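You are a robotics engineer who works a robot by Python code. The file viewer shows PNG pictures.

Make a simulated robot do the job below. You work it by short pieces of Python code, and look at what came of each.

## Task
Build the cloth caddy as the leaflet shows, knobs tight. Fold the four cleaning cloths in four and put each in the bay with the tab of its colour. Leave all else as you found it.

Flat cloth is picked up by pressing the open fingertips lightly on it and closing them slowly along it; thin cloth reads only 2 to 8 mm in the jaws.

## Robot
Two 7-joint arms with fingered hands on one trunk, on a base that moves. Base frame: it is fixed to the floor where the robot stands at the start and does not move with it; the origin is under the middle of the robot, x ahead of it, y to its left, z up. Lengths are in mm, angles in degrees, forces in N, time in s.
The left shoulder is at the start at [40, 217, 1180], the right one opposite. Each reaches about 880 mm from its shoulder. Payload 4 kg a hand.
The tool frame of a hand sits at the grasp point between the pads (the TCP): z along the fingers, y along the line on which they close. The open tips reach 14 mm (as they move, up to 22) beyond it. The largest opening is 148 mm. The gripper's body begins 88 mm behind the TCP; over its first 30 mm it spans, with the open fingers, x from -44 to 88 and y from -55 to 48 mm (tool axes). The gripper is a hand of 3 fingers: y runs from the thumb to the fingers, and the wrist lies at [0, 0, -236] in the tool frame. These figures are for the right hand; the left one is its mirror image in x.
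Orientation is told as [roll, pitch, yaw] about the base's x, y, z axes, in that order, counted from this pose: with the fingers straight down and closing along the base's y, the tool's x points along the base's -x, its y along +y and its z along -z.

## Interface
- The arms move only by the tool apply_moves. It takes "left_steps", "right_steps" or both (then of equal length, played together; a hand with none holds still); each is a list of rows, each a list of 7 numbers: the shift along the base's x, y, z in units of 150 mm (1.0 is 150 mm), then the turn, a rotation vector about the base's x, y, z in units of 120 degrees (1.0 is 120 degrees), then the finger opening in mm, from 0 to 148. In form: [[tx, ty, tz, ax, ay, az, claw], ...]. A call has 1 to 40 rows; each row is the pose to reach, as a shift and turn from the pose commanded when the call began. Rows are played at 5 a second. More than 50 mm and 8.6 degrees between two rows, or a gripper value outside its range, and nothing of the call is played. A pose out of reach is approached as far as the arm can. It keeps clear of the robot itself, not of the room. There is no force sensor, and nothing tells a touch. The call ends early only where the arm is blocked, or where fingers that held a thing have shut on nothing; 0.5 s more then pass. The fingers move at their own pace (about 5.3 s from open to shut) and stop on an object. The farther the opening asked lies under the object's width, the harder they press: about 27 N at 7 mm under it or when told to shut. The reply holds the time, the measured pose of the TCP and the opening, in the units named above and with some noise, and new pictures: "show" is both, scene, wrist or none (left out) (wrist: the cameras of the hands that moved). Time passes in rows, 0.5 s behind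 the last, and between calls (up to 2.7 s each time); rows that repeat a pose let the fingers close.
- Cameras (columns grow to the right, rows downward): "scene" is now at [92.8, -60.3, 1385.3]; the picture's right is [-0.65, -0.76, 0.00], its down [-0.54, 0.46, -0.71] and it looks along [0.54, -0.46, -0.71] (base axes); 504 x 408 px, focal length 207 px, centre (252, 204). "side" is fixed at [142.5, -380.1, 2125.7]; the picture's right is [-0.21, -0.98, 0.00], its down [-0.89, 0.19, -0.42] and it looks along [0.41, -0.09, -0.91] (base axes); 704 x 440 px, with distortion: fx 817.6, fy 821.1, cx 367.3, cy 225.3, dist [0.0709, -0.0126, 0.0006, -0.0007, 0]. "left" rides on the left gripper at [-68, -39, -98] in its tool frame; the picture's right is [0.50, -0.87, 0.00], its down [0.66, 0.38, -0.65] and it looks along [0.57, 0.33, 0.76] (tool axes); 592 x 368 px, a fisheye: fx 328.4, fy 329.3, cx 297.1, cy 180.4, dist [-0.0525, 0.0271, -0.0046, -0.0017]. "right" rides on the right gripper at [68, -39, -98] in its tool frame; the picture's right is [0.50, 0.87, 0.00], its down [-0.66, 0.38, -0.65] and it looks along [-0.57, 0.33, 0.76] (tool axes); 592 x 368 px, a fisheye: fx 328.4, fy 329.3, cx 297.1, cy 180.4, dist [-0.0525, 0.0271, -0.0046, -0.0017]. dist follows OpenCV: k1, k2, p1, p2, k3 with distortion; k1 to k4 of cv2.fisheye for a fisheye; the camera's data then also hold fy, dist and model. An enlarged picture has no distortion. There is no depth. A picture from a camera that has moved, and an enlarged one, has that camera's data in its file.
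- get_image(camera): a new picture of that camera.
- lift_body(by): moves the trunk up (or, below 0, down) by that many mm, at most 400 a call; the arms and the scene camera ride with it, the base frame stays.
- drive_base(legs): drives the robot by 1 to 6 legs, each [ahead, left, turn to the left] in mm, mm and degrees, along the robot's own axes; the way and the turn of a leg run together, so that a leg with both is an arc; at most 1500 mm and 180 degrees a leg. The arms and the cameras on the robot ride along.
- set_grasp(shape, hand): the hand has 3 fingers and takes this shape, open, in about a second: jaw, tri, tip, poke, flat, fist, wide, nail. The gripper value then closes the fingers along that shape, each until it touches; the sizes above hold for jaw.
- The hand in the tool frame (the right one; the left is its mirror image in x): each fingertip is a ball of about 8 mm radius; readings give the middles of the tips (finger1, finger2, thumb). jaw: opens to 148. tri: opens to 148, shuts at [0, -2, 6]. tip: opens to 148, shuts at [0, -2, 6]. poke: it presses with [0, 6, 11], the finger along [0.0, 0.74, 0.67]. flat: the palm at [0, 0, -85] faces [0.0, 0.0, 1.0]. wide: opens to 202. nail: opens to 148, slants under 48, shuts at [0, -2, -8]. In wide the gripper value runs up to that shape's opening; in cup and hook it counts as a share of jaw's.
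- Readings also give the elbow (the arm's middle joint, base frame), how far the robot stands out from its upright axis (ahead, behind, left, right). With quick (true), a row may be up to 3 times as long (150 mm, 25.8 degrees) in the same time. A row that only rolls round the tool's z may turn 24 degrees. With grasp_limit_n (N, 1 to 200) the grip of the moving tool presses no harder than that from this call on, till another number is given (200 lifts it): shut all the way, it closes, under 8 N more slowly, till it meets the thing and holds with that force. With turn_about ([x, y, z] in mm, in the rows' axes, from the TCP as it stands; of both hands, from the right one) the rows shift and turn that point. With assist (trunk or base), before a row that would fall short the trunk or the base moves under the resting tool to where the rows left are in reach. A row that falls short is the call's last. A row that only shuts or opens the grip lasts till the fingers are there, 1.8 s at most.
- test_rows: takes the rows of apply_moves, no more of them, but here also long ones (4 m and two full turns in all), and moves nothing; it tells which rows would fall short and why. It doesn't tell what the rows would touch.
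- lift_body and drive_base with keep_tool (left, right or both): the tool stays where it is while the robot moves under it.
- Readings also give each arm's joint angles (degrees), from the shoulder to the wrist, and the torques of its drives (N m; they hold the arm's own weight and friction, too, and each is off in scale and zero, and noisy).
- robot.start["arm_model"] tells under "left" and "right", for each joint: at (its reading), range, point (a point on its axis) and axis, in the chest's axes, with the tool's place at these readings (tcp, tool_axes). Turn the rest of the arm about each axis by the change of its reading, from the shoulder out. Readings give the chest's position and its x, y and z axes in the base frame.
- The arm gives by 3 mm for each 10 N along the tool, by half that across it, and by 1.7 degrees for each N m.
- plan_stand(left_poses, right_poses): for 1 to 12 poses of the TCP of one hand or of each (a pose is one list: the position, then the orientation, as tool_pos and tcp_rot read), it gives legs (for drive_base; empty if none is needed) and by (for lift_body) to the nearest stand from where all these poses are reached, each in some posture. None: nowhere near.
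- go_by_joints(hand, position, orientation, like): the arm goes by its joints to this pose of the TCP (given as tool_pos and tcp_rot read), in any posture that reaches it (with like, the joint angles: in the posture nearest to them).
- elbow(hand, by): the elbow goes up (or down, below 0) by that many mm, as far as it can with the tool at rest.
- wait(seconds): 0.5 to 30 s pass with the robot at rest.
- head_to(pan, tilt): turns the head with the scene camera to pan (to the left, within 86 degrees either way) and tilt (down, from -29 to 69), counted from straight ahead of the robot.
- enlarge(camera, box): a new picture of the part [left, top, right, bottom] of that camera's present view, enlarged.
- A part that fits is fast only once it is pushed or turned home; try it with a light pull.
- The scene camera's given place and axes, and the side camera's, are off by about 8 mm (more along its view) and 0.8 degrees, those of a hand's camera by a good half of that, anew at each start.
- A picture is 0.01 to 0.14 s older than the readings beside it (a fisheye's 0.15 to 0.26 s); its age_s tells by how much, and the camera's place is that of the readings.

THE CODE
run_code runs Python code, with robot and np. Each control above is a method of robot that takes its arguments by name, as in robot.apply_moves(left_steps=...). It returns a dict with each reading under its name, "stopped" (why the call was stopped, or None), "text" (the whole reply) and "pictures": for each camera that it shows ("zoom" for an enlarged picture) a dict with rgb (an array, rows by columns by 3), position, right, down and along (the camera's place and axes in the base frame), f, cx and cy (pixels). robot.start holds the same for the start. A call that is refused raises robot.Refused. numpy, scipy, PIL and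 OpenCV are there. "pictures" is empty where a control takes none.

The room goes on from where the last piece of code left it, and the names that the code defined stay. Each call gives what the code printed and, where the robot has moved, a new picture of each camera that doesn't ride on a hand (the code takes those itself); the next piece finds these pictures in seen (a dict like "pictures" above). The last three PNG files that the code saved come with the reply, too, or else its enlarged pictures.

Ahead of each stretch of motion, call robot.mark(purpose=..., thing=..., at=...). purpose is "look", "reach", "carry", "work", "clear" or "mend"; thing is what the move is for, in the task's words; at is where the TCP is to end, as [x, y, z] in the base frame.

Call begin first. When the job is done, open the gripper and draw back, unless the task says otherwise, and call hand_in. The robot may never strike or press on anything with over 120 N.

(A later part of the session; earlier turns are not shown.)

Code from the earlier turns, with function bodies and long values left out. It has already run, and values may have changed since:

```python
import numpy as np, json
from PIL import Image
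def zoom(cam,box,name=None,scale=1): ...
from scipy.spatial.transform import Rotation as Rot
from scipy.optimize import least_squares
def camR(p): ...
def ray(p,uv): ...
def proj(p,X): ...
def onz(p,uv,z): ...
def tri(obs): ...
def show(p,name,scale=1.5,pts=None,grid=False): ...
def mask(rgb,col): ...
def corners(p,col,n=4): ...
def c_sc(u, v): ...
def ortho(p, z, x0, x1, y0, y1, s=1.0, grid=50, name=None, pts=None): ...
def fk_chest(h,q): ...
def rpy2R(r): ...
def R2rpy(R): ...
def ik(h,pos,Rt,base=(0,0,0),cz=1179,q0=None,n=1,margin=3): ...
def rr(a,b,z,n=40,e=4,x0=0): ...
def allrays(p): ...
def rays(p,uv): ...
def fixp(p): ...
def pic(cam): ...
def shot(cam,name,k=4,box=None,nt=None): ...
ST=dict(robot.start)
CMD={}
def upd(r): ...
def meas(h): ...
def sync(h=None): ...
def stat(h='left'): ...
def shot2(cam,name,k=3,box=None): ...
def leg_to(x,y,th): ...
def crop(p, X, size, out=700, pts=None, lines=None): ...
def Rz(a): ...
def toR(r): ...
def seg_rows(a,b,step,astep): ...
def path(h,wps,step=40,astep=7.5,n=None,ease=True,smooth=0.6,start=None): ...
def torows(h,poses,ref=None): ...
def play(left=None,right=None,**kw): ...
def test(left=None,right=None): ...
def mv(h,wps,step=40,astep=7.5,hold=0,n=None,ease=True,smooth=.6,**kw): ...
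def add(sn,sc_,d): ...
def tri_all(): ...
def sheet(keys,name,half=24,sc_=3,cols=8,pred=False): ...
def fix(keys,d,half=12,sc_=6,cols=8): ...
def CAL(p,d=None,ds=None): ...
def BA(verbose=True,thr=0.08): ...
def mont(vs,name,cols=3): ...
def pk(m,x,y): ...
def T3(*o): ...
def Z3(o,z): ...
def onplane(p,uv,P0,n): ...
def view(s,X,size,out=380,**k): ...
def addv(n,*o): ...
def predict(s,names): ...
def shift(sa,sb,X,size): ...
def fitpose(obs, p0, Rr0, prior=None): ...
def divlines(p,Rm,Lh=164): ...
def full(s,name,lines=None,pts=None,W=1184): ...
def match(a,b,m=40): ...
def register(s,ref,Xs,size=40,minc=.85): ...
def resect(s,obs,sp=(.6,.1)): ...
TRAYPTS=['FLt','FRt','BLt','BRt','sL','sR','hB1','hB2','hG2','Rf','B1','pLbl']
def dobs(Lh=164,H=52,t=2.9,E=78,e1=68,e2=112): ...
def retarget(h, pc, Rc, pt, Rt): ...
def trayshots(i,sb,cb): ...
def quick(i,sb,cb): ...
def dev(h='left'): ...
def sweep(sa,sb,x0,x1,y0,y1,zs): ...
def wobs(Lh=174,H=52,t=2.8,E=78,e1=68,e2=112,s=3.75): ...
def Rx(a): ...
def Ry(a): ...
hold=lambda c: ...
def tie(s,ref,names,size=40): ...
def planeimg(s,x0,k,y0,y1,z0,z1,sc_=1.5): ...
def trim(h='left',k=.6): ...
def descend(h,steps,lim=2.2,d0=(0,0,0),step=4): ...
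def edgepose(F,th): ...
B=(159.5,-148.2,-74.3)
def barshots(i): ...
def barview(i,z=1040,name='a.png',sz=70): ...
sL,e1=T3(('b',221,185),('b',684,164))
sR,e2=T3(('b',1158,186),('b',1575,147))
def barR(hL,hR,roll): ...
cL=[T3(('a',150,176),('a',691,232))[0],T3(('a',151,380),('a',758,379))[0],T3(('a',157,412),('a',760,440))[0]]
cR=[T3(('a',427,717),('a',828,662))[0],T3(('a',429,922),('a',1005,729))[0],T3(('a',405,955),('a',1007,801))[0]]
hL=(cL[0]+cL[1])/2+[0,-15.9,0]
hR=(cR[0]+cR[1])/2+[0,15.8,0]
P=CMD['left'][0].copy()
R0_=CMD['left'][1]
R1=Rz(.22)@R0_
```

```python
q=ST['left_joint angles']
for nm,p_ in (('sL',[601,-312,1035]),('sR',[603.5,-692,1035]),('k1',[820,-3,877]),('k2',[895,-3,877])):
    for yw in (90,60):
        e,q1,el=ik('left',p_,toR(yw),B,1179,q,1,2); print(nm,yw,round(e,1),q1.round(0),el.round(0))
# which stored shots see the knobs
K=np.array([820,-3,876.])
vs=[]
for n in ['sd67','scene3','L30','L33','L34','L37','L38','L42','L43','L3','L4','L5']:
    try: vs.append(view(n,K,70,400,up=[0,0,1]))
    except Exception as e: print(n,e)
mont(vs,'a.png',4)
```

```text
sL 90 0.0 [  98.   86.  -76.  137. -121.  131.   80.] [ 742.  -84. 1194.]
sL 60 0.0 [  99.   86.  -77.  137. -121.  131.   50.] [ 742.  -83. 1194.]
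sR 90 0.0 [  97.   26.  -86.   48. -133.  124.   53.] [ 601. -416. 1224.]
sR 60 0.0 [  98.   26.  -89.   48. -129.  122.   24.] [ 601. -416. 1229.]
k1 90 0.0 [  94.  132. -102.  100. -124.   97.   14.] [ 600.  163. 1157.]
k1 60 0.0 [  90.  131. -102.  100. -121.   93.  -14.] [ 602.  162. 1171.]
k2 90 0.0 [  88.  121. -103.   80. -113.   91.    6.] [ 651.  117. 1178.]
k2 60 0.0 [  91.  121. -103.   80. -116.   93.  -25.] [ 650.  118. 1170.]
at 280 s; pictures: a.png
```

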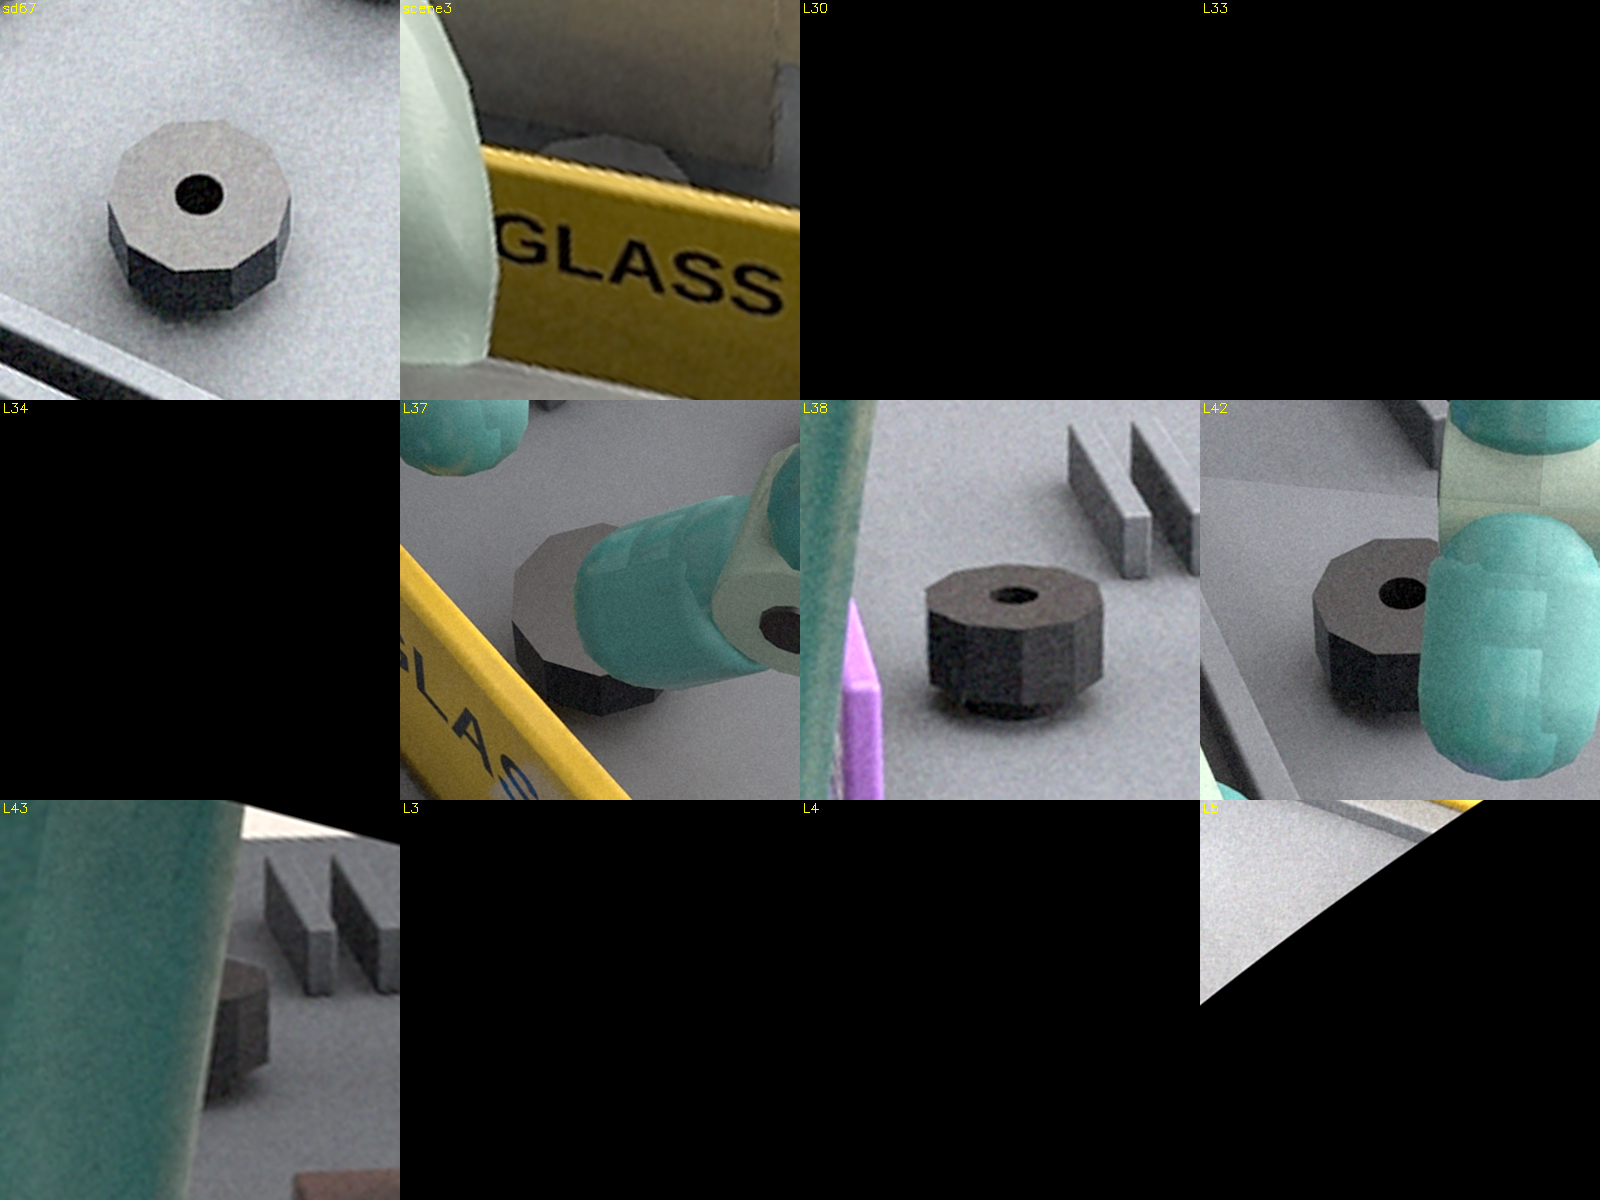

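```python
K1,e=T3(('a',199,194),('a',1014,596),('a',1402,593)); print(K1,e)
cs=np.array([Z3(('a',)+c,K1[2]) for c in [(108,206),(127,249),(177,270),(232,268),(276,238),(290,196),(271,148),(225,120),(166,124),(121,155)]])
d=cs[:,:2]-cs[:,:2].mean(0); print(cs.mean(0),np.hypot(*d.T).round(1),(np.degrees(np.arctan2(d[:,1],d[:,0]))%36).round(0))
robot.mark(purpose='clear',thing='handle bar',at=[600,-495,1070])
P=CMD['left'][0].copy(); Rr=CMD['left'][1]
r=play(left=[[P,Rr,60.]]); stat('left')
robot.mark(purpose='reach',thing='first knob',at=[float(K1[0]),float(K1[1]),877])
wps=[(P+[2,0,45],None,60,20),((680,-400,1080),toR(90),58),((790,-120,1000),toR(90),54),((K1[0],K1[1]-5,935),toR(90),52),((K1[0],K1[1],910),toR(90),52,20)]
r=mv('left',wps,step=42); dev('left')
shot2('left','L76',3); shot2('side','sd76',5,[0,150,140,260])
full('L76','b.png')
mont([view('L76',K1,70,600,up=[0,0,1]),view('sd76',K1,90,600,up=[1,0,0])],'c.png',2)
```

```text
[821.66  -1.98 875.91] [0.6, 1.1, 0.7]
[820.45  -2.71 875.91] [16.1 16.5 15.4 15.6 15.8 15.9 16.2 16.6 16.2 16.3] [17. 15. 14. 14. 15. 12. 14. 13. 14. 14.]
left t 281.3 pos [592.7, -501.5, 1010.5] rot [-4.4, 0.0, 89.4] w 60.0 q [94.1, 57.0, -81.2, 110.0, -134.1, 129.7, 80.1] stopped None
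left t 286.4 pos [822.0, -1.2, 909.2] rot [-0.1, 0.2, 89.9] w 52.0 q [99.5, 133.3, -94.9, 101.1, -133.4, 113.7, 4.8] stopped None
dev [ 0.3  0.8 -0.8] [-0.2 -0.1 -0.1] tq [-6.48, -2.35, 6.59, 1.2, -0.08, 0.06, 0.1]
at 286 s; pictures: scene, side, b.png, c.png
```

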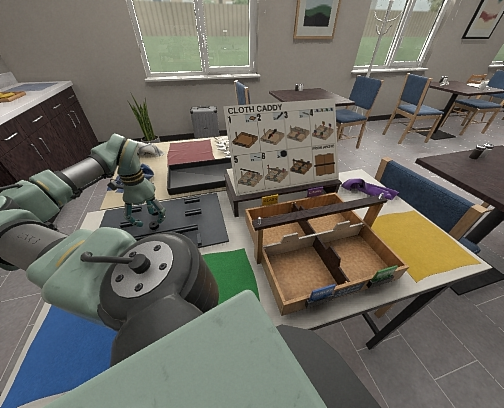

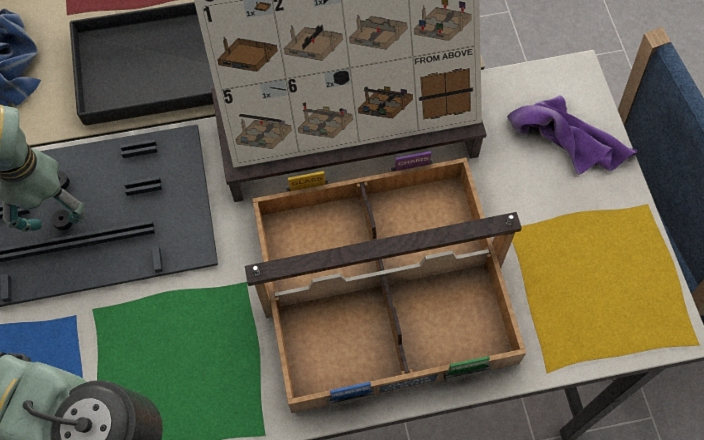

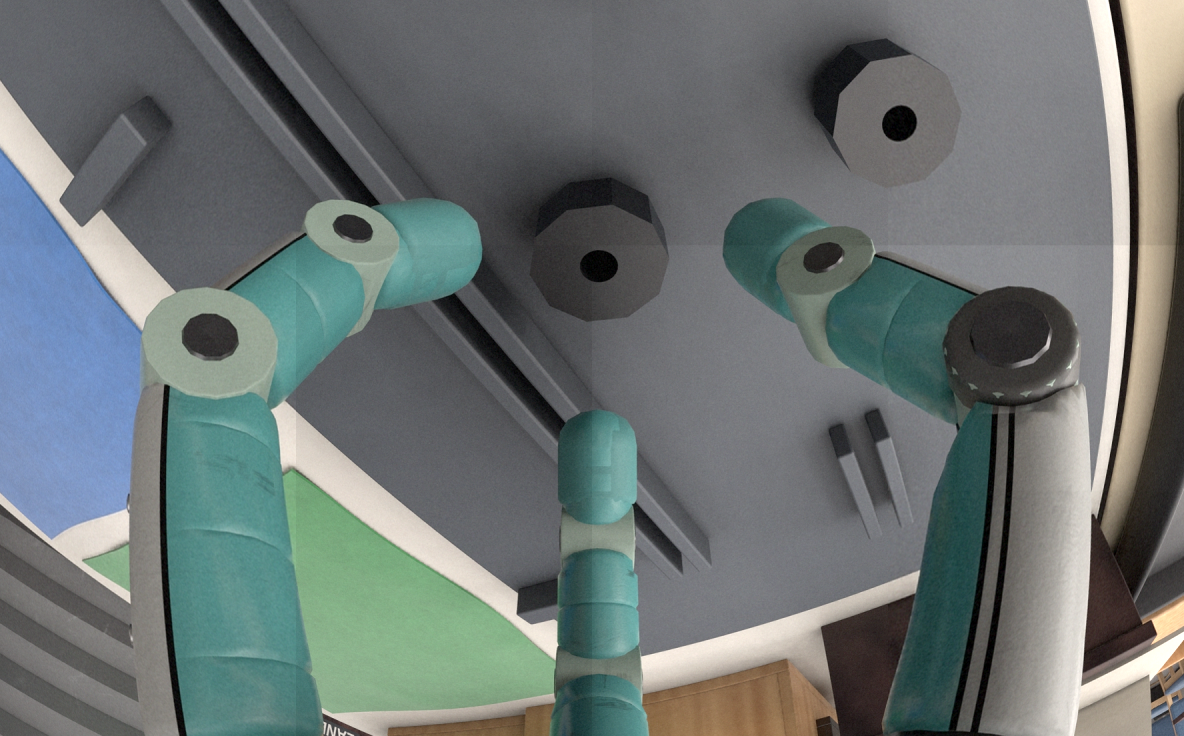

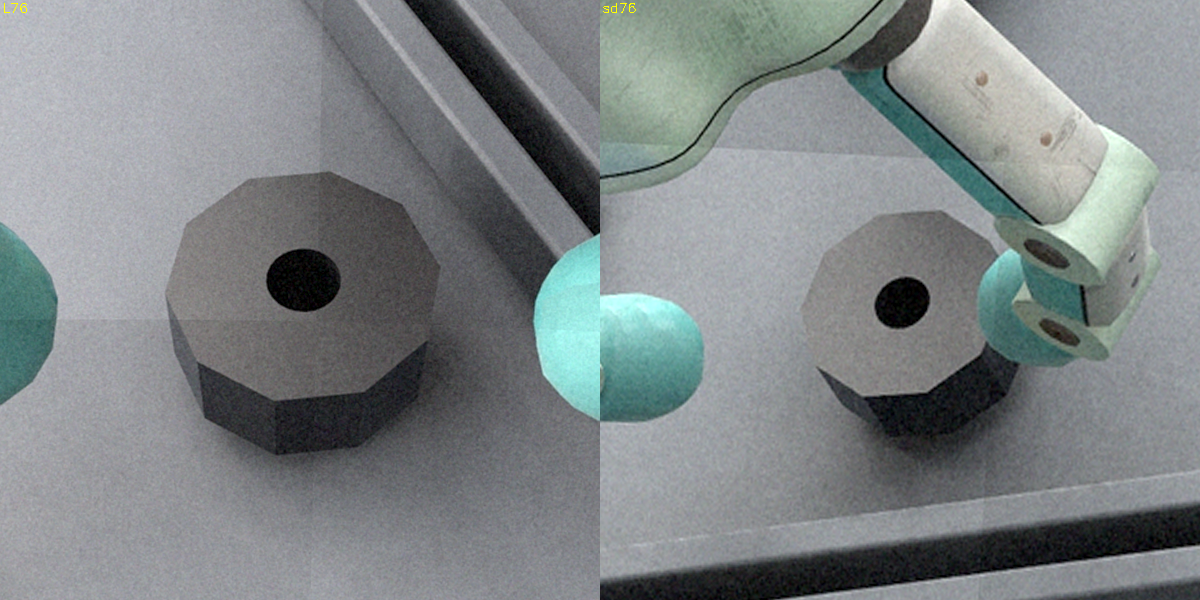

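```python
K1,e=T3(('c',303,280),('c',902,303)); print(K1,e)
K2=Z3(('b',899,123),K1[2]); print(K2)
cs=np.array([Z3(('c',)+c,K1[2]) for c in [(165,297),(197,362),(275,401),(365,392),(427,340),(440,268),(403,204),(330,172),(248,179),(186,226)]])
d=cs[:,:2]-cs[:,:2].mean(0); print(cs.mean(0),np.hypot(*d.T).round(1),(np.degrees(np.arctan2(d[:,1],d[:,0]))%36).round(0))
o,dd=ray(*pk('c',276,454)); print('head bottom z', o[2]+dd[2]*((cs[2,:2]-o[:2])@dd[:2])/(dd[:2]@dd[:2]))
trim('left',0)
G=np.array([K1[0],K1[1]-.3,K1[2]-0.8])
r=mv('left',[(G+[0,0,14],toR(86),48),(G,toR(86),44)],step=12,grasp_limit_n=18); dev('left')
Rr=CMD['left'][1]
r=play(left=[[G,Rr,33.],[G,Rr,22.],[G,Rr,22.]],grasp_limit_n=18); stat('left'); dev('left'); print(ST['left_fingertips'])
robot.mark(purpose='carry',thing='first knob',at=[601,-312,1050])
r=mv('left',[(G+[0,0,30],None,None)],step=12); dev('left'); print(ST['left_fingertips'])
shot2('left','L77',3); shot2('side','sd77',5,[0,150,140,260])
mont([view('L77',K1+[0,0,30],70,600,up=[0,0,1]),view('sd77',K1+[0,0,30],90,600,up=[1,0,0])],'c.png',2)
```

```text
[820.34  -3.02 877.54] [0.3, 0.3]
[896.29  -2.06 877.54]
[820.49  -3.1  877.54] [16.1 16.1 16.  16.1 16.  16.1 16.3 16.2 16.3 16. ] [15. 13. 14. 14. 13. 13. 14. 13. 14. 14.]
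head bottom z 863.9341920914541
left t 287.9 pos [820.3, -3.5, 877.5] rot [0.1, 0.1, 86.0] w 43.5 q [103.1, 133.6, -100.6, 100.8, -134.6, 110.4, 2.7] stopped None
dev [-0.  -0.2  0.8] [-0.1  0.1 -0. ] tq [-6.55, -3.19, 5.75, 0.77, -0.11, -0.11, 0.04]
left t 289.4 pos [820.3, -3.4, 877.3] rot [0.1, 0.1, 86.0] w 27.8 q [103.1, 133.6, -100.6, 100.8, -134.6, 110.3, 2.8] stopped None
dev [-0.  -0.1  0.6] [-0.1  0.1 -0. ] tq [-6.11, -3.83, 6.69, 0.88, -0.13, -0.13, -0.05]
[[-18.5, 9.6, 5.1], [16.3, 10.2, 4.9], [-0.3, -20.3, 4.7]]
left t 291.0 pos [820.1, -3.1, 907.1] rot [0.1, 0.1, 86.0] w 27.8 q [98.9, 133.2, -95.3, 101.6, -132.6, 112.8, 2.0] stopped None
dev [-0.2  0.2  0.4] [-0.1  0.1 -0. ] tq [-7.09, -2.43, 6.95, 0.31, 0.02, 0.04, -0.02]
[[-18.5, 9.6, 5.1], [16.3, 10.2, 4.9], [-0.3, -20.3, 4.7]]
at 291 s; pictures: scene, side, c.png
```

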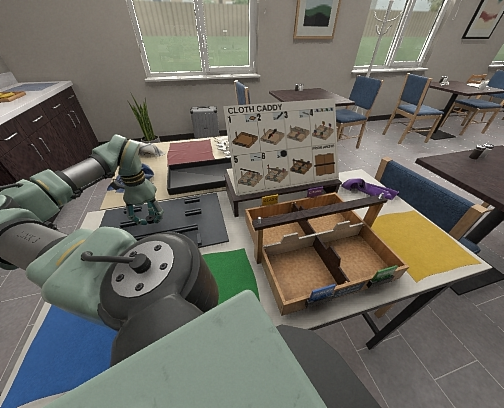

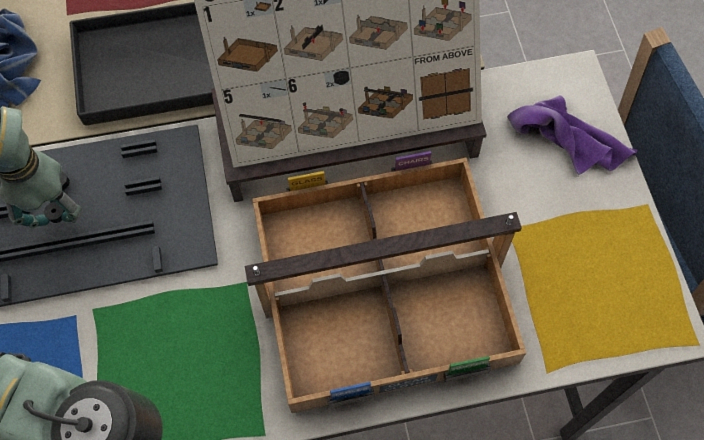

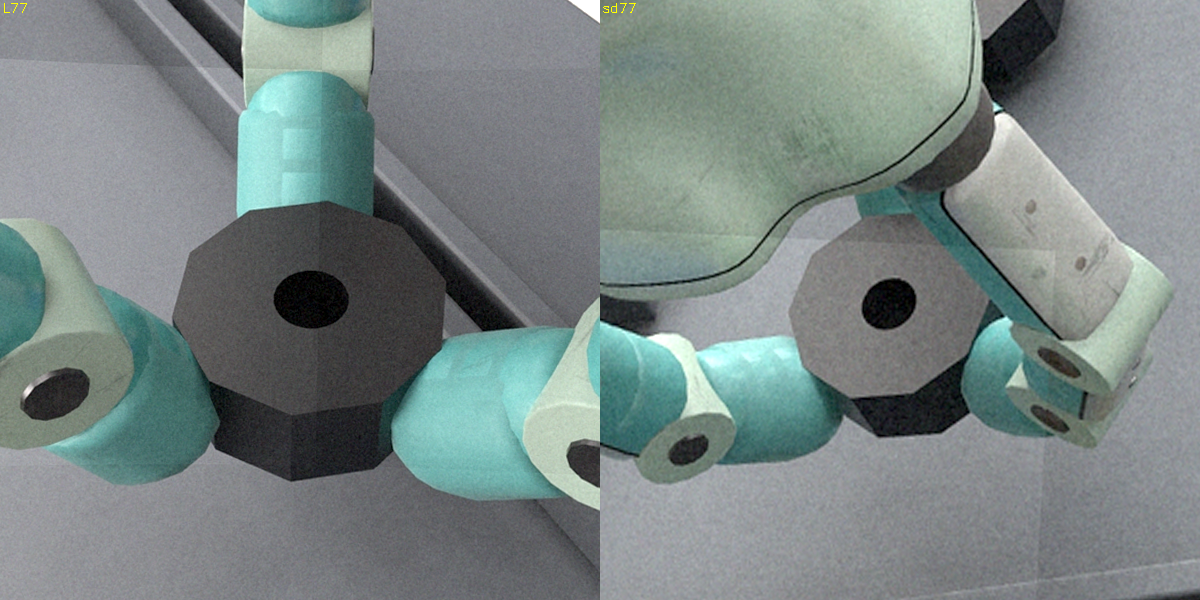

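```python
ang=np.degrees(np.arctan2(d[:,1],d[:,0])); a0=np.round((ang-13.7)/36)*36+13.7; print(a0)
M=np.c_[16.1*np.cos(np.radians(a0)),16.1*np.sin(np.radians(a0)),np.zeros(10)]
pix=[(173,326),(209,385),(295,416),(391,401),(443,343),(446,280),(405,224),(325,201),(241,210),(187,260)]
obs=[(M[i],('c',)+pix[i]) for i in (1,2,3,5,6,7,8,9)]+[((0,0,0),('c',311,299)),((0,0,0),('c',889,304)),(M[2]+[0,0,-13.7],('c',293,481)),(M[3]+[0,0,-13.7],('c',374,468))]
pK,RK=fitpose(obs,K1+[0,0,30],np.eye(3))
p,Rm=meas('left'); print(pK,Rot.from_matrix(RK).as_rotvec(degrees=True))
kin=Rm.T@(pK-p); axin=Rm.T@RK[:,2]; print('in hand top centre',kin,'axis',axin,'bottom centre',kin-19.5*axin)
Image.new('RGB',(8,8)).save('t.png')
```

```text
[ -22.3   13.7   49.7   85.7  121.7  157.7 -166.3 -130.3  -94.3  -58.3]
fit res [0.3 0.1 0.5 0.1 0.8 0.1 0.7 0.6 0.1 0.2 0.1 0.4] sd [0.2, 0.24, 0.37, 1.24, 1.36, 0.8]
[819.63  -1.63 908.4 ] [-1.26 -0.45  1.13]
in hand top centre [-1.43  0.57 -1.3 ] axis [-0.02  0.01 -1.  ] bottom centre [-1.05  0.35 18.2 ]
at 291 s; pictures: t.png
```

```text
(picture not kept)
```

```python
kb=kin-19.5*axin
sL=np.array([601.1,-312.4,1031.4]); sR=np.array([603.4,-692.0,1032.0])
Rg=toR(168); pg=sL+[0,0,4]-Rg@kb; print(pg)
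wps=[((805,-90,985),toR(105),None),((690,-285,1068),toR(150),None),(pg+[8,0,14],Rg,None),(pg,Rg,None,12)]
ps=path('left',wps,22,7.5); print(len(ps))
q=ST['left_joint angles']
for p_,R_,g in ps[::4]+ps[-1:]:
    e,q,el=ik('left',p_,R_,B,1179,q,1,2); print(p_.round(0),round(e,1),q.round(0),el.round(0))
r=play(left=ps,grasp_limit_n=18); stat('left'); dev('left'); print(ST['left_fingertips'],ST["left joints allow a turn about the tool's z of"])
def kshots(i,S):
    c=proj(robot.get_image(camera='side')['pictures']['side'],S)[0]; c2=proj(robot.get_image(camera='scene')['pictures']['scene'],S)[0]
    shot2('side','sd%d'%i,6,[int(c[0])-45,int(c[1])-35,int(c[0])+45,int(c[1])+45]); shot2('scene','sc%d'%i,5,[235,170,420,330]); register('sc%d'%i,'scene3',TRAYPTS); shot2('left','L%d'%i,3)
def kview(i,S,dz=5,sz=80,name='a.png',**k):
    X=S+[0,0,dz]; mont([view('L%d'%i,X,sz,600,up=[0,0,1],**k),view('sd%d'%i,X,sz,600,up=[1,0,0],**k),view('sc%d'%i,X,sz,600,up=[0,0,1],**k)],name,3)
kshots(78,sL); kview(78,sL,10)
```

```text
[ 602.2  -312.27 1053.6 ]
24
[819. -10. 913.] 0.0 [  99.  132.  -96.  102. -133.  113.    4.] [ 599.  162. 1139.]
[809. -68. 965.] 0.0 [  98.  126.  -87.  107. -136.  125.   22.] [ 628.  139. 1153.]
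[ 779. -135. 1004.] 0.0 [ 100.  119.  -82.  115. -139.  136.   44.] [ 661.  105. 1157.]
[ 738. -203. 1033.] 0.0 [ 105.  109.  -82.  121. -142.  147.   69.] [ 698.   51. 1160.]
[ 698. -271. 1062.] 0.0 [ 110.   96.  -83.  123. -139.  151.   98.] [ 729.  -20. 1179.]
[ 626. -307. 1067.] 0.0 [ 107.   87.  -80.  131. -125.  142.  142.] [ 741.  -74. 1199.]
[ 602. -312. 1054.] 0.0 [ 105.   85.  -79.  136. -121.  136.  155.] [ 743.  -88. 1200.]
STOPPED stopped in row 7 (left hand): the held thing left the tool; the commanded pose is now the measured one
left t 292.7 pos [804.8, -84.8, 979.8] rot [0.0, -0.1, 103.9] w 21.0 q [95.8, 124.6, -82.9, 108.9, -135.1, 128.2, 26.8] stopped stopped in row 7 (left hand): the held thing left the tool; the commanded pose is now the measured one
dev [0. 0. 0.] [0. 0. 0.] tq [-3.63, -1.39, 6.12, 0.07, -0.05, 0.07, 0.05]
[[-16.2, 8.8, 6.1], [16.0, 8.7, 6.4], [-0.2, -19.9, 6.0]] [210.0, -160.0]
sc78 reg 8 [0.08, -0.09, 0.19, -0.05, 0.03, 0.04] res [0.  0.1 0.1 0.2 0.  0.1 0.2 0.1]
at 293 s; pictures: scene, side, a.png
```

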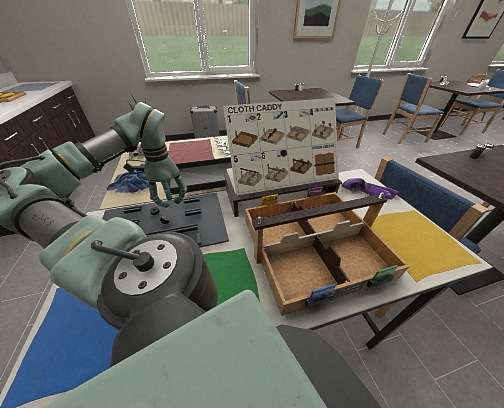

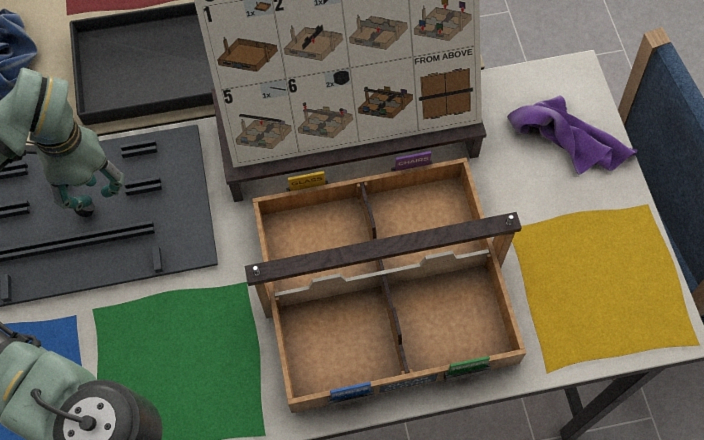

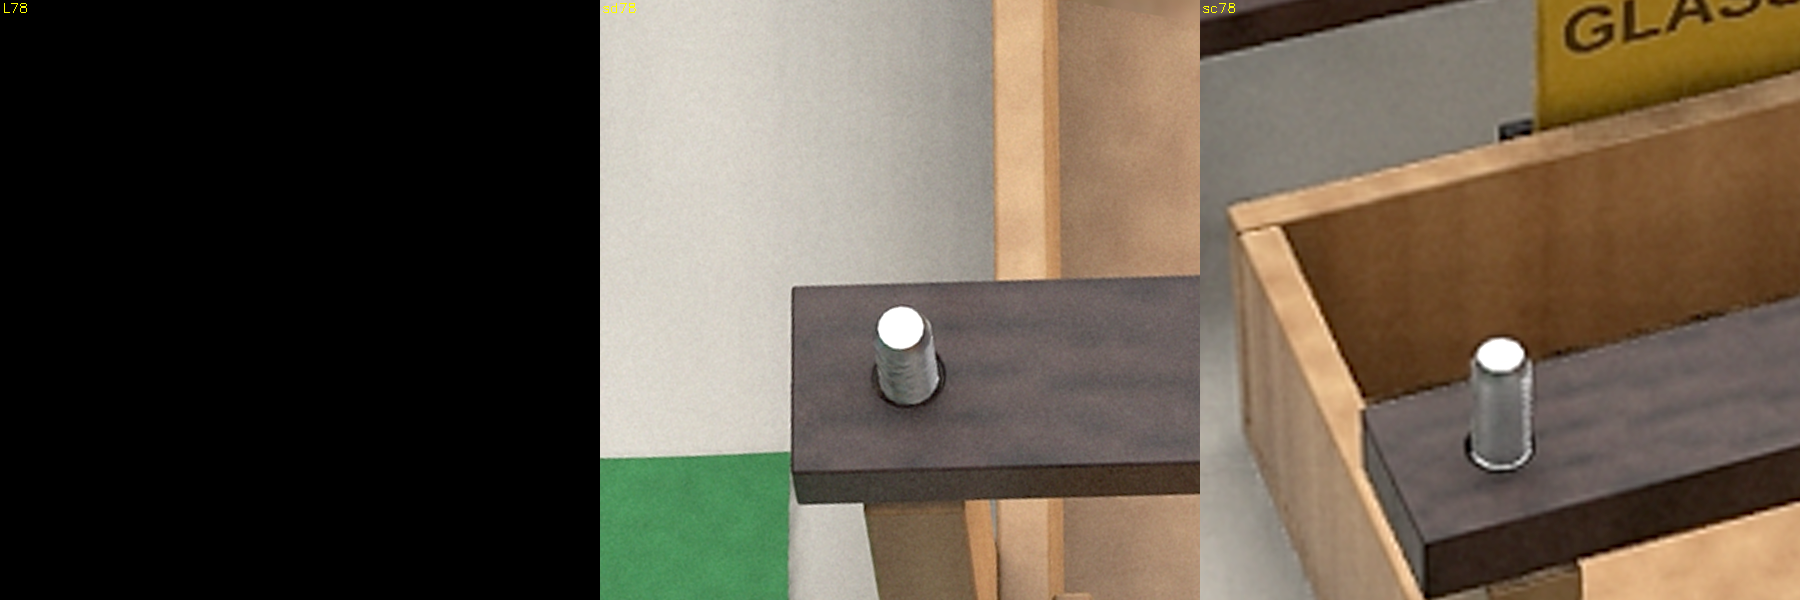

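```python
print(r['text'])
shot2('side','sd79',5,[20,150,170,260]); shot2('scene','sc79',6,[120,180,230,260]); register('sc79','scene3',TRAYPTS)
X=np.array([832,-45,870.])
full('L78','b.png')
mont([view('L78',X,110,600,up=[0,0,1]),view('sd79',X,110,600,up=[1,0,0]),view('sc79',X,110,600,up=[0,0,1])],'a.png',3)
```

```text
clock: 292.7
left_tool_pos: [804.8, -84.8, 979.8]
left_tcp_rot: [0.0, -0.1, 103.9]
left_grip_width: 21.0
left_shape: jaw
left_fingertips: [[-16.2, 8.8, 6.1], [16.0, 8.7, 6.4], [-0.2, -19.9, 6.0]]
left_joint angles: [95.8, 124.6, -82.9, 108.9, -135.1, 128.2, 26.8]
left_joint torques: [-3.63, -1.39, 6.12, 0.07, -0.05, 0.07, 0.05]
left_elbow: [637.0, 133.0, 1157.0]
right_tool_pos: [-141.6, -578.0, 1091.2]
right_tcp_rot: [0.0, 0.2, -74.5]
right_grip_width: 148.0
right_shape: jaw
right_fingertips: [[71.0, 40.2, 5.6], [-71.1, 41.0, 6.2], [0.1, -82.0, 6.4]]
right_joint angles: [-2.8, 126.3, 4.8, 119.6, -82.7, 88.1, 91.5]
right_joint torques: [10.68, 11.76, 6.38, -2.97, -0.19, 0.1, 0.3]
right_elbow: [-309.0, -361.0, 1389.0]
left joints allow a turn about the tool's z of: [210.0, -160.0]
trunk travel left (down, up): [-343.0, 163.0]
robot x, y, heading: [159.5, -148.2, -74.3]
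stands out: [420.0, 280.0, 700.0, 590.0]
chest position: [161.6, -148.5, 1171.4]
chest axes: [[0.2672, -0.9636, -0.0014], [0.9636, 0.2672, -0.0006], [0.0009, -0.0012, 1.0]]
head pan, tilt: [58.0, 40.0]
stopped in row 7 (left hand): the held thing left the tool; the commanded pose is now the measured one
sc79 reg 5 [0.3, -0.38, 0.03, -0.02, 0.01, -0.02] res [0.  0.2 0.1 0.2 0.4]
at 293 s; pictures: b.png, a.png
```

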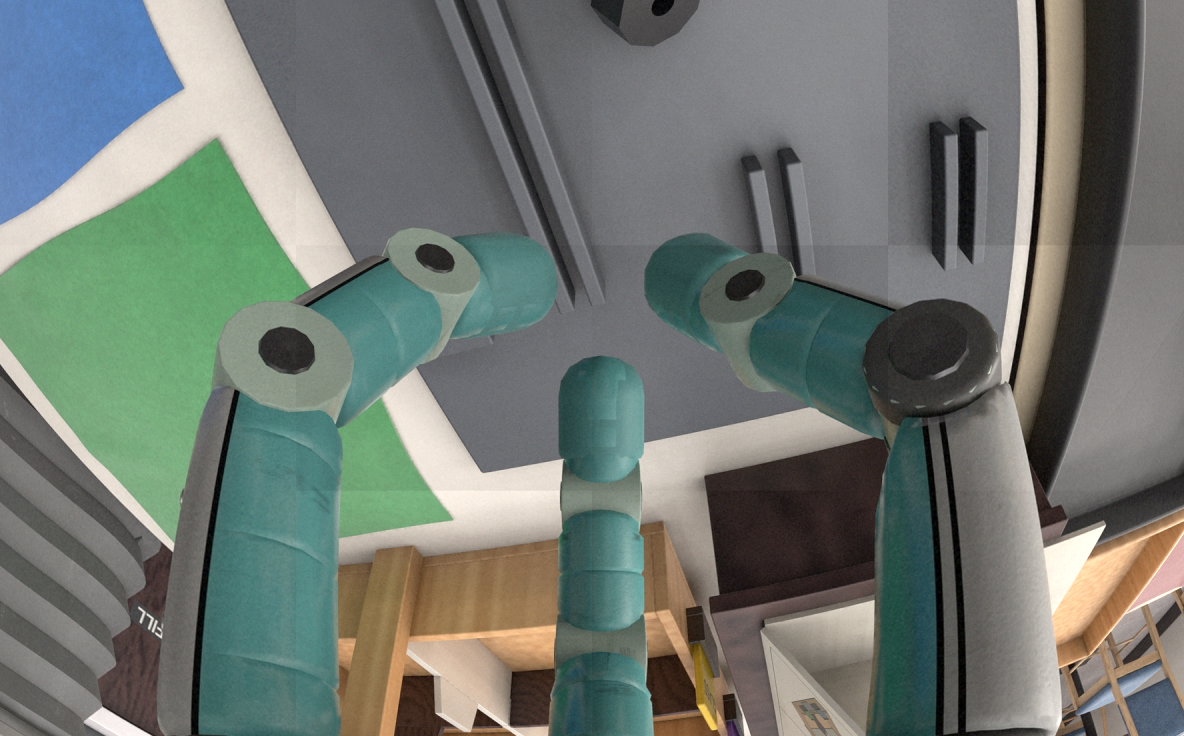

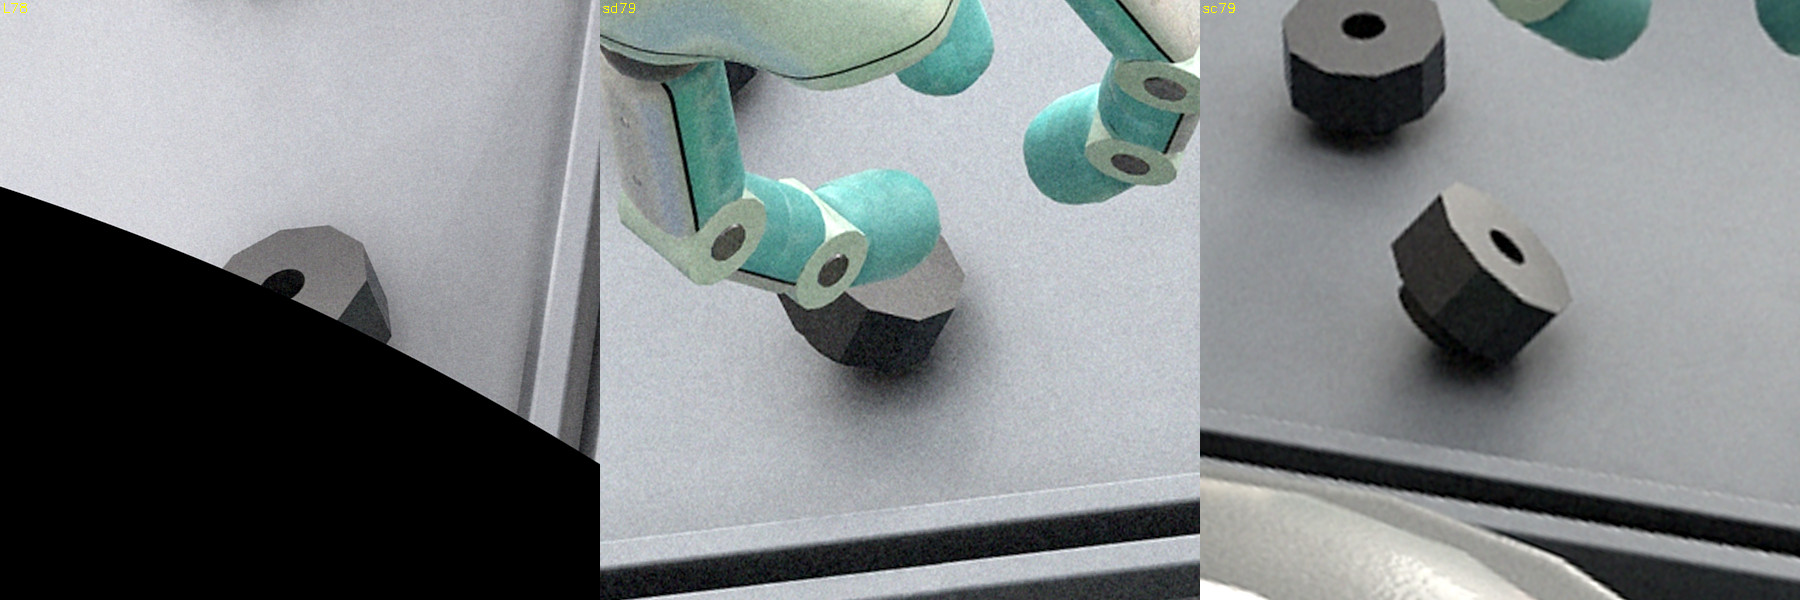

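```python
print(set(g for _,_,g in ps))
C0,e=T3(('a',283,285),('a',1508,245)); print(C0,e)
cor=[(330,225),(364,244),(367,278),(339,318),(279,232),(919,320),(951,310),(965,274),(866,309),(1453,182),(1441,195),(1561,312),(1572,298)]
rs=[ray(*pk('a',*c)) for c in cor]
def f(x):
    n=np.array([x[3],x[4],1.]); n/=np.linalg.norm(n); out=list((x[:3]-C0)*2)
    for o,d_ in rs:
        X=o+d_*((x[:3]-o)@n)/(d_@n); out.append((np.linalg.norm(X-x[:3])-16.1)*abs(d_@n))
    return out
s=least_squares(f,np.r_[C0,0,-.9]); n=np.array([s.x[3],s.x[4],1.]); n/=np.linalg.norm(n); C=s.x[:3]
print(C,n,np.degrees(np.arccos(n[2])),np.round(s.fun,1))
up=np.array([0,0,1.])-n*n[2]; up/=np.linalg.norm(up); hi=C+15.7*up; print('high edge',hi,'pivot',C-19.5*n-10*up)
hd=-n[:2]/np.linalg.norm(n[:2]); print('rest centre',(C-19.5*n-10*up)[:2]+10*hd)
Image.new('RGB',(8,8)).save('t.png')
```

```text
{22.0}
[835.1  -45.48 880.52] [0.4, 0.4]
[835.09 -45.45 880.52] [ 0.36 -0.58  0.73] 43.11743969246722 [-0.   0.1 -0.   0.5  0.1 -0.5 -0.2 -0.2  0.1 -0.3 -0.3  0.6  0.  -0.2  0.2 -0.1]
high edge [829.06 -35.71 891.25] pivot [831.92 -40.33 859.45]
rest centre [826.65 -31.82]
at 293 s; pictures: t.png
```

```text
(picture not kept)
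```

```python
robot.mark(purpose='mend',thing='first knob (tip it upright)',at=[837.6,-22.8,896])
CMD['left'][2]=22.
Rr=toR(104); tip=np.array([832.4,-41.1]); 
ft=[Rr@np.array(t) for t in ST['left_fingertips']]; f_=min(ft,key=lambda v:v[1]); c=tip-f_[:2]; print(c)
r=mv('left',[((c[0],c[1],918),Rr,22,30),((c[0],c[1],907),Rr,22,10),((c[0],c[1],895.5),Rr,22,4)],hold=1,smooth=.3); dev('left')
r=mv('left',[((833,-27,903),Rr,32,8),((826.7,-31.8,906),toR(95),48,8)],smooth=.3)
shot2('left','L80',3); shot2('side','sd80',5,[20,150,170,260])
X=np.array([827,-32,875.])
mont([view('L80',X,80,600,up=[0,0,1]),view('sd80',X,100,600,up=[1,0,0])],'c.png',2)
```

```text
[836.97 -23.47]
left t 295.0 pos [836.9, -23.7, 896.0] rot [0.0, -0.2, 103.9] w 21.0 q [103.4, 129.5, -98.0, 98.6, -136.1, 114.8, 19.8] stopped None
dev [-0.1 -0.2  0.5] [ 0.2  0.  -0.1] tq [-4.65, -3.67, 6.09, 0.58, -0.03, -0.07, -0.04]
left t 296.6 pos [826.5, -32.2, 906.2] rot [0.1, -0.3, 95.2] w 46.0 q [100.3, 129.5, -96.2, 101.9, -133.9, 114.2, 14.6] stopped None
at 297 s; pictures: scene, side, c.png
```

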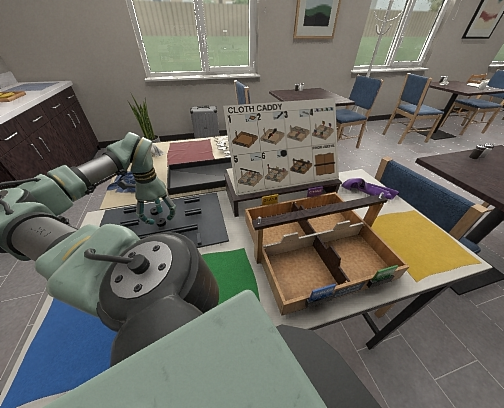

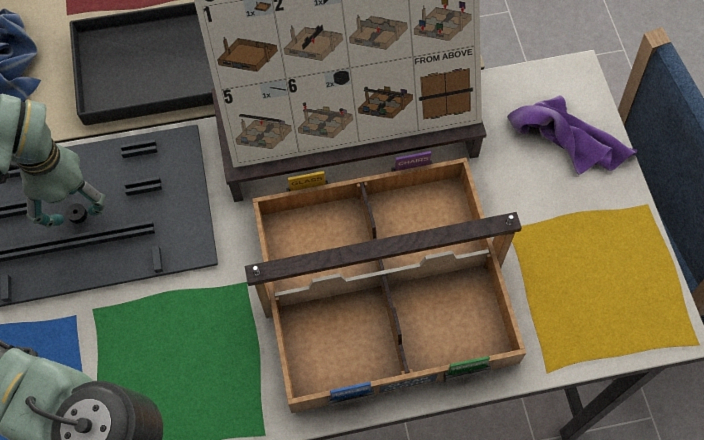

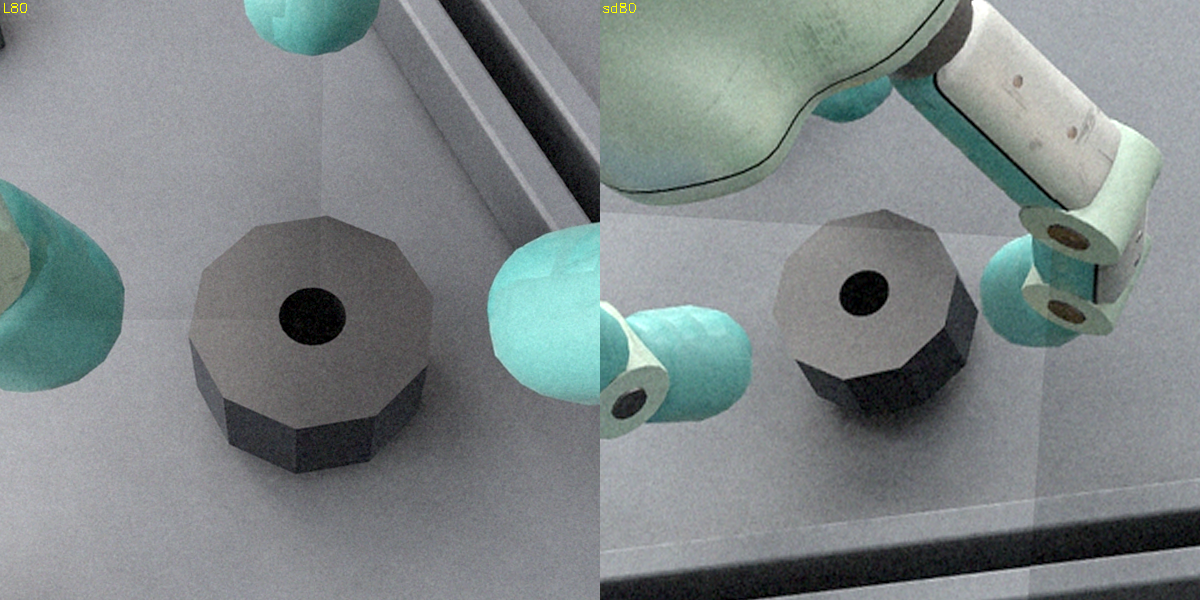

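```python
K1,e=T3(('c',312,316),('c',864,293)); print(K1,e)
cs=np.array([Z3(('c',)+c,K1[2]) for c in [(189,337),(223,399),(296,429),(376,416),(429,364),(433,296),(395,240),(327,215),(254,226),(202,271)]])
d=cs[:,:2]-cs[:,:2].mean(0); ang=np.degrees(np.arctan2(d[:,1],d[:,0])); a_=(np.degrees(np.angle(np.exp(1j*np.radians(ang*10)).mean()))/10); print(cs.mean(0),np.hypot(*d.T).round(1),a_)
yw=90+a_+18; yw=yw-36*np.round((yw-100)/36); print(yw)
robot.mark(purpose='reach',thing='first knob',at=[float(K1[0]),float(K1[1]),876])
G=np.array([cs.mean(0)[0],cs.mean(0)[1],875.8])
r=mv('left',[(G+[0,0,14],toR(yw),46),(G,toR(yw),44)],step=12,grasp_limit_n=18); dev('left')
Rr=CMD['left'][1]
r=play(left=[[G,Rr,33.],[G,Rr,14.],[G,Rr,14.]],grasp_limit_n=18); stat('left'); dev('left'); print(ST['left_fingertips'])
robot.mark(purpose='carry',thing='first knob',at=[601,-312,1050])
r=mv('left',[(G+[0,0,20],None,None)],step=10); dev('left'); print(ST['left_fingertips'])
shot2('left','L81',3); shot2('side','sd81',5,[20,150,170,260])
mont([view('L81',K1+[0,0,20],70,600,up=[0,0,1]),view('sd81',K1+[0,0,20],90,600,up=[1,0,0])],'c.png',2)
```

```text
[827.29 -26.95 878.52] [0.2, 0.2]
[827.36 -27.06 878.52] [16.  16.2 16.  16.1 16.1 16.  16.3 16.1 16.2 16.1] -12.98538744957913
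95.01461255042086
left t 298.1 pos [827.6, -26.9, 875.8] rot [0.1, -0.3, 95.2] w 43.0 q [104.6, 130.5, -101.9, 100.6, -135.7, 111.3, 14.5] stopped None
dev [0.2 0.2 0. ] [0.3 0.1 0.2] tq [-5.29, -3.51, 5.7, 0.83, -0.11, -0.07, 0.01]
left t 299.6 pos [827.5, -26.8, 875.7] rot [0.1, -0.3, 95.2] w 29.2 q [104.6, 130.5, -101.9, 100.6, -135.7, 111.3, 14.5] stopped None
dev [ 0.1  0.3 -0.1] [0.3 0.1 0.2] tq [-5.67, -3.84, 6.0, 1.46, -0.12, 0.01, -0.03]
[[-18.0, 10.0, 4.0], [17.8, 9.7, 4.9], [0.6, -20.6, 5.3]]
left t 300.9 pos [827.5, -27.2, 895.6] rot [0.0, -0.3, 95.2] w 30.0 q [101.8, 130.1, -98.2, 101.2, -134.6, 113.1, 14.1] stopped None
dev [ 0.1 -0.1 -0.2] [0.3 0.  0.2] tq [-5.47, -3.39, 6.84, 1.37, 0.03, 0.11, -0.01]
[[-18.0, 10.0, 4.0], [17.3, 9.7, 6.1], [0.6, -20.6, 5.3]]
at 301 s; pictures: scene, side, c.png
```

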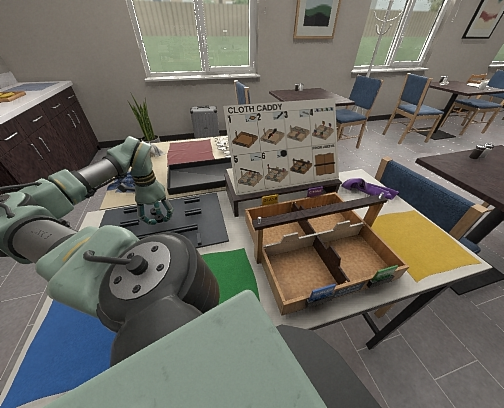

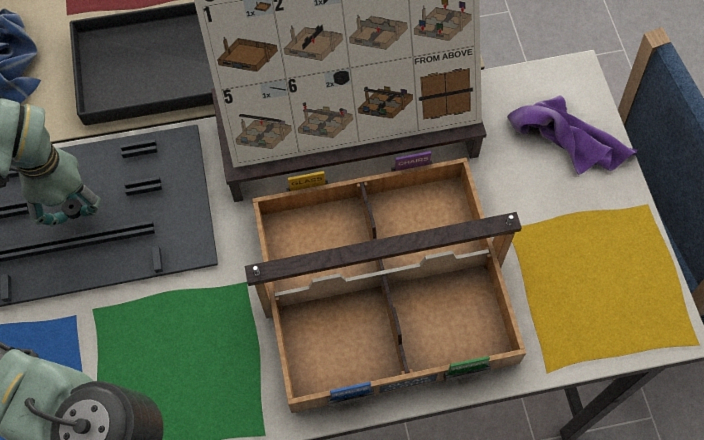

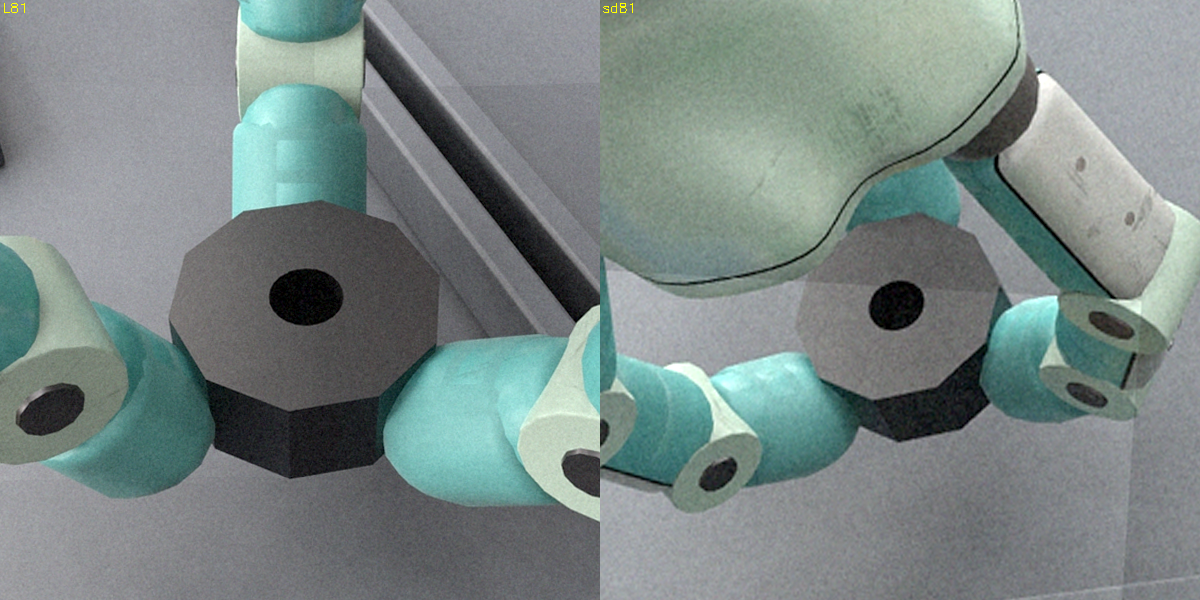

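```python
def knobfit(pix,idx,hole,hole2,bot,a_,ang,p0):
    a0=np.round((ang-a_)/36)*36+a_; M=np.c_[16.1*np.cos(np.radians(a0)),16.1*np.sin(np.radians(a0)),np.zeros(10)]
    obs=[(M[i],('c',)+pix[i]) for i in idx]+[((0,0,0),('c',)+hole),((0,0,0),('c',)+hole2)]+[(M[i]+[0,0,-13.7],('c',)+b) for i,b in bot]
    pK,RK=fitpose(obs,p0,np.eye(3)); p,Rm=meas('left'); kin=Rm.T@(pK-p); axin=Rm.T@RK[:,2]
    print(pK,Rot.from_matrix(RK).as_rotvec(degrees=True),'in hand top',kin,'axis',axin,'bottom',kin-19.5*axin); return kin,axin
pix=[(169,322),(206,380),(290,411),(381,398),(436,345),(439,281),(398,224),(322,200),(241,209),(184,256)]
kin,axin=knobfit(pix,(0,1,2,3,4,5,6,7,8,9),(306,297),(896,306),[(2,(290,478)),(3,(373,466)),(1,(213,447))],a_,ang,K1+[0,0,20])
kb=kin-19.5*axin
Rg=toR(168); pg=sL+[0,0,4]-Rg@kb; print(pg)
wps=[((812,-120,930),toR(110),None),((740,-230,985),toR(132),None),((665,-298,1064),toR(155),None),(pg+[8,0,12],Rg,None),(pg,Rg,None,10)]
ps=path('left',wps,16,5); print(len(ps))
r=play(left=ps); stat('left'); dev('left'); print(ST['left_fingertips'],ST["left joints allow a turn about the tool's z of"])
kshots(82,sL); kview(82,sL,10)
```

```text
fit res [0.4 0.2 0.3 0.1 0.1 0.3 0.4 0.2 0.4 0.2 0.2 0.4 0.1 0.2 0.1] sd [0.16, 0.27, 0.38, 1.06, 1.1, 0.7]
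[826.52 -26.58 898.79] [-0.83 -0.15 -0.04] in hand top [-0.72  0.92 -3.18] axis [-0.02  0.   -1.  ] bottom [-0.33  0.89 16.31]
[ 601.61 -311.6  1051.71]
31
left t 307.5 pos [601.1, -312.1, 1051.9] rot [-0.1, -0.2, 167.9] w 30.8 q [111.8, 84.7, -84.8, 135.7, -119.8, 136.1, 155.5] stopped None
dev [-0.5 -0.5  0.2] [ 0.1  0.2 -0.1] tq [5.28, -5.42, 4.78, -1.26, 0.04, -0.1, -0.02]
[[-18.5, 10.5, 3.6], [16.7, 10.4, 4.3], [0.6, -19.6, 3.4]] [330.0, -10.0]
sc82 reg 6 [0.12, -0.09, 0.08, -0.05, 0.02, 0.03] res [0.1 0.1 0.2 0.2 0.2 0.2]
at 308 s; pictures: scene, side, a.png
```

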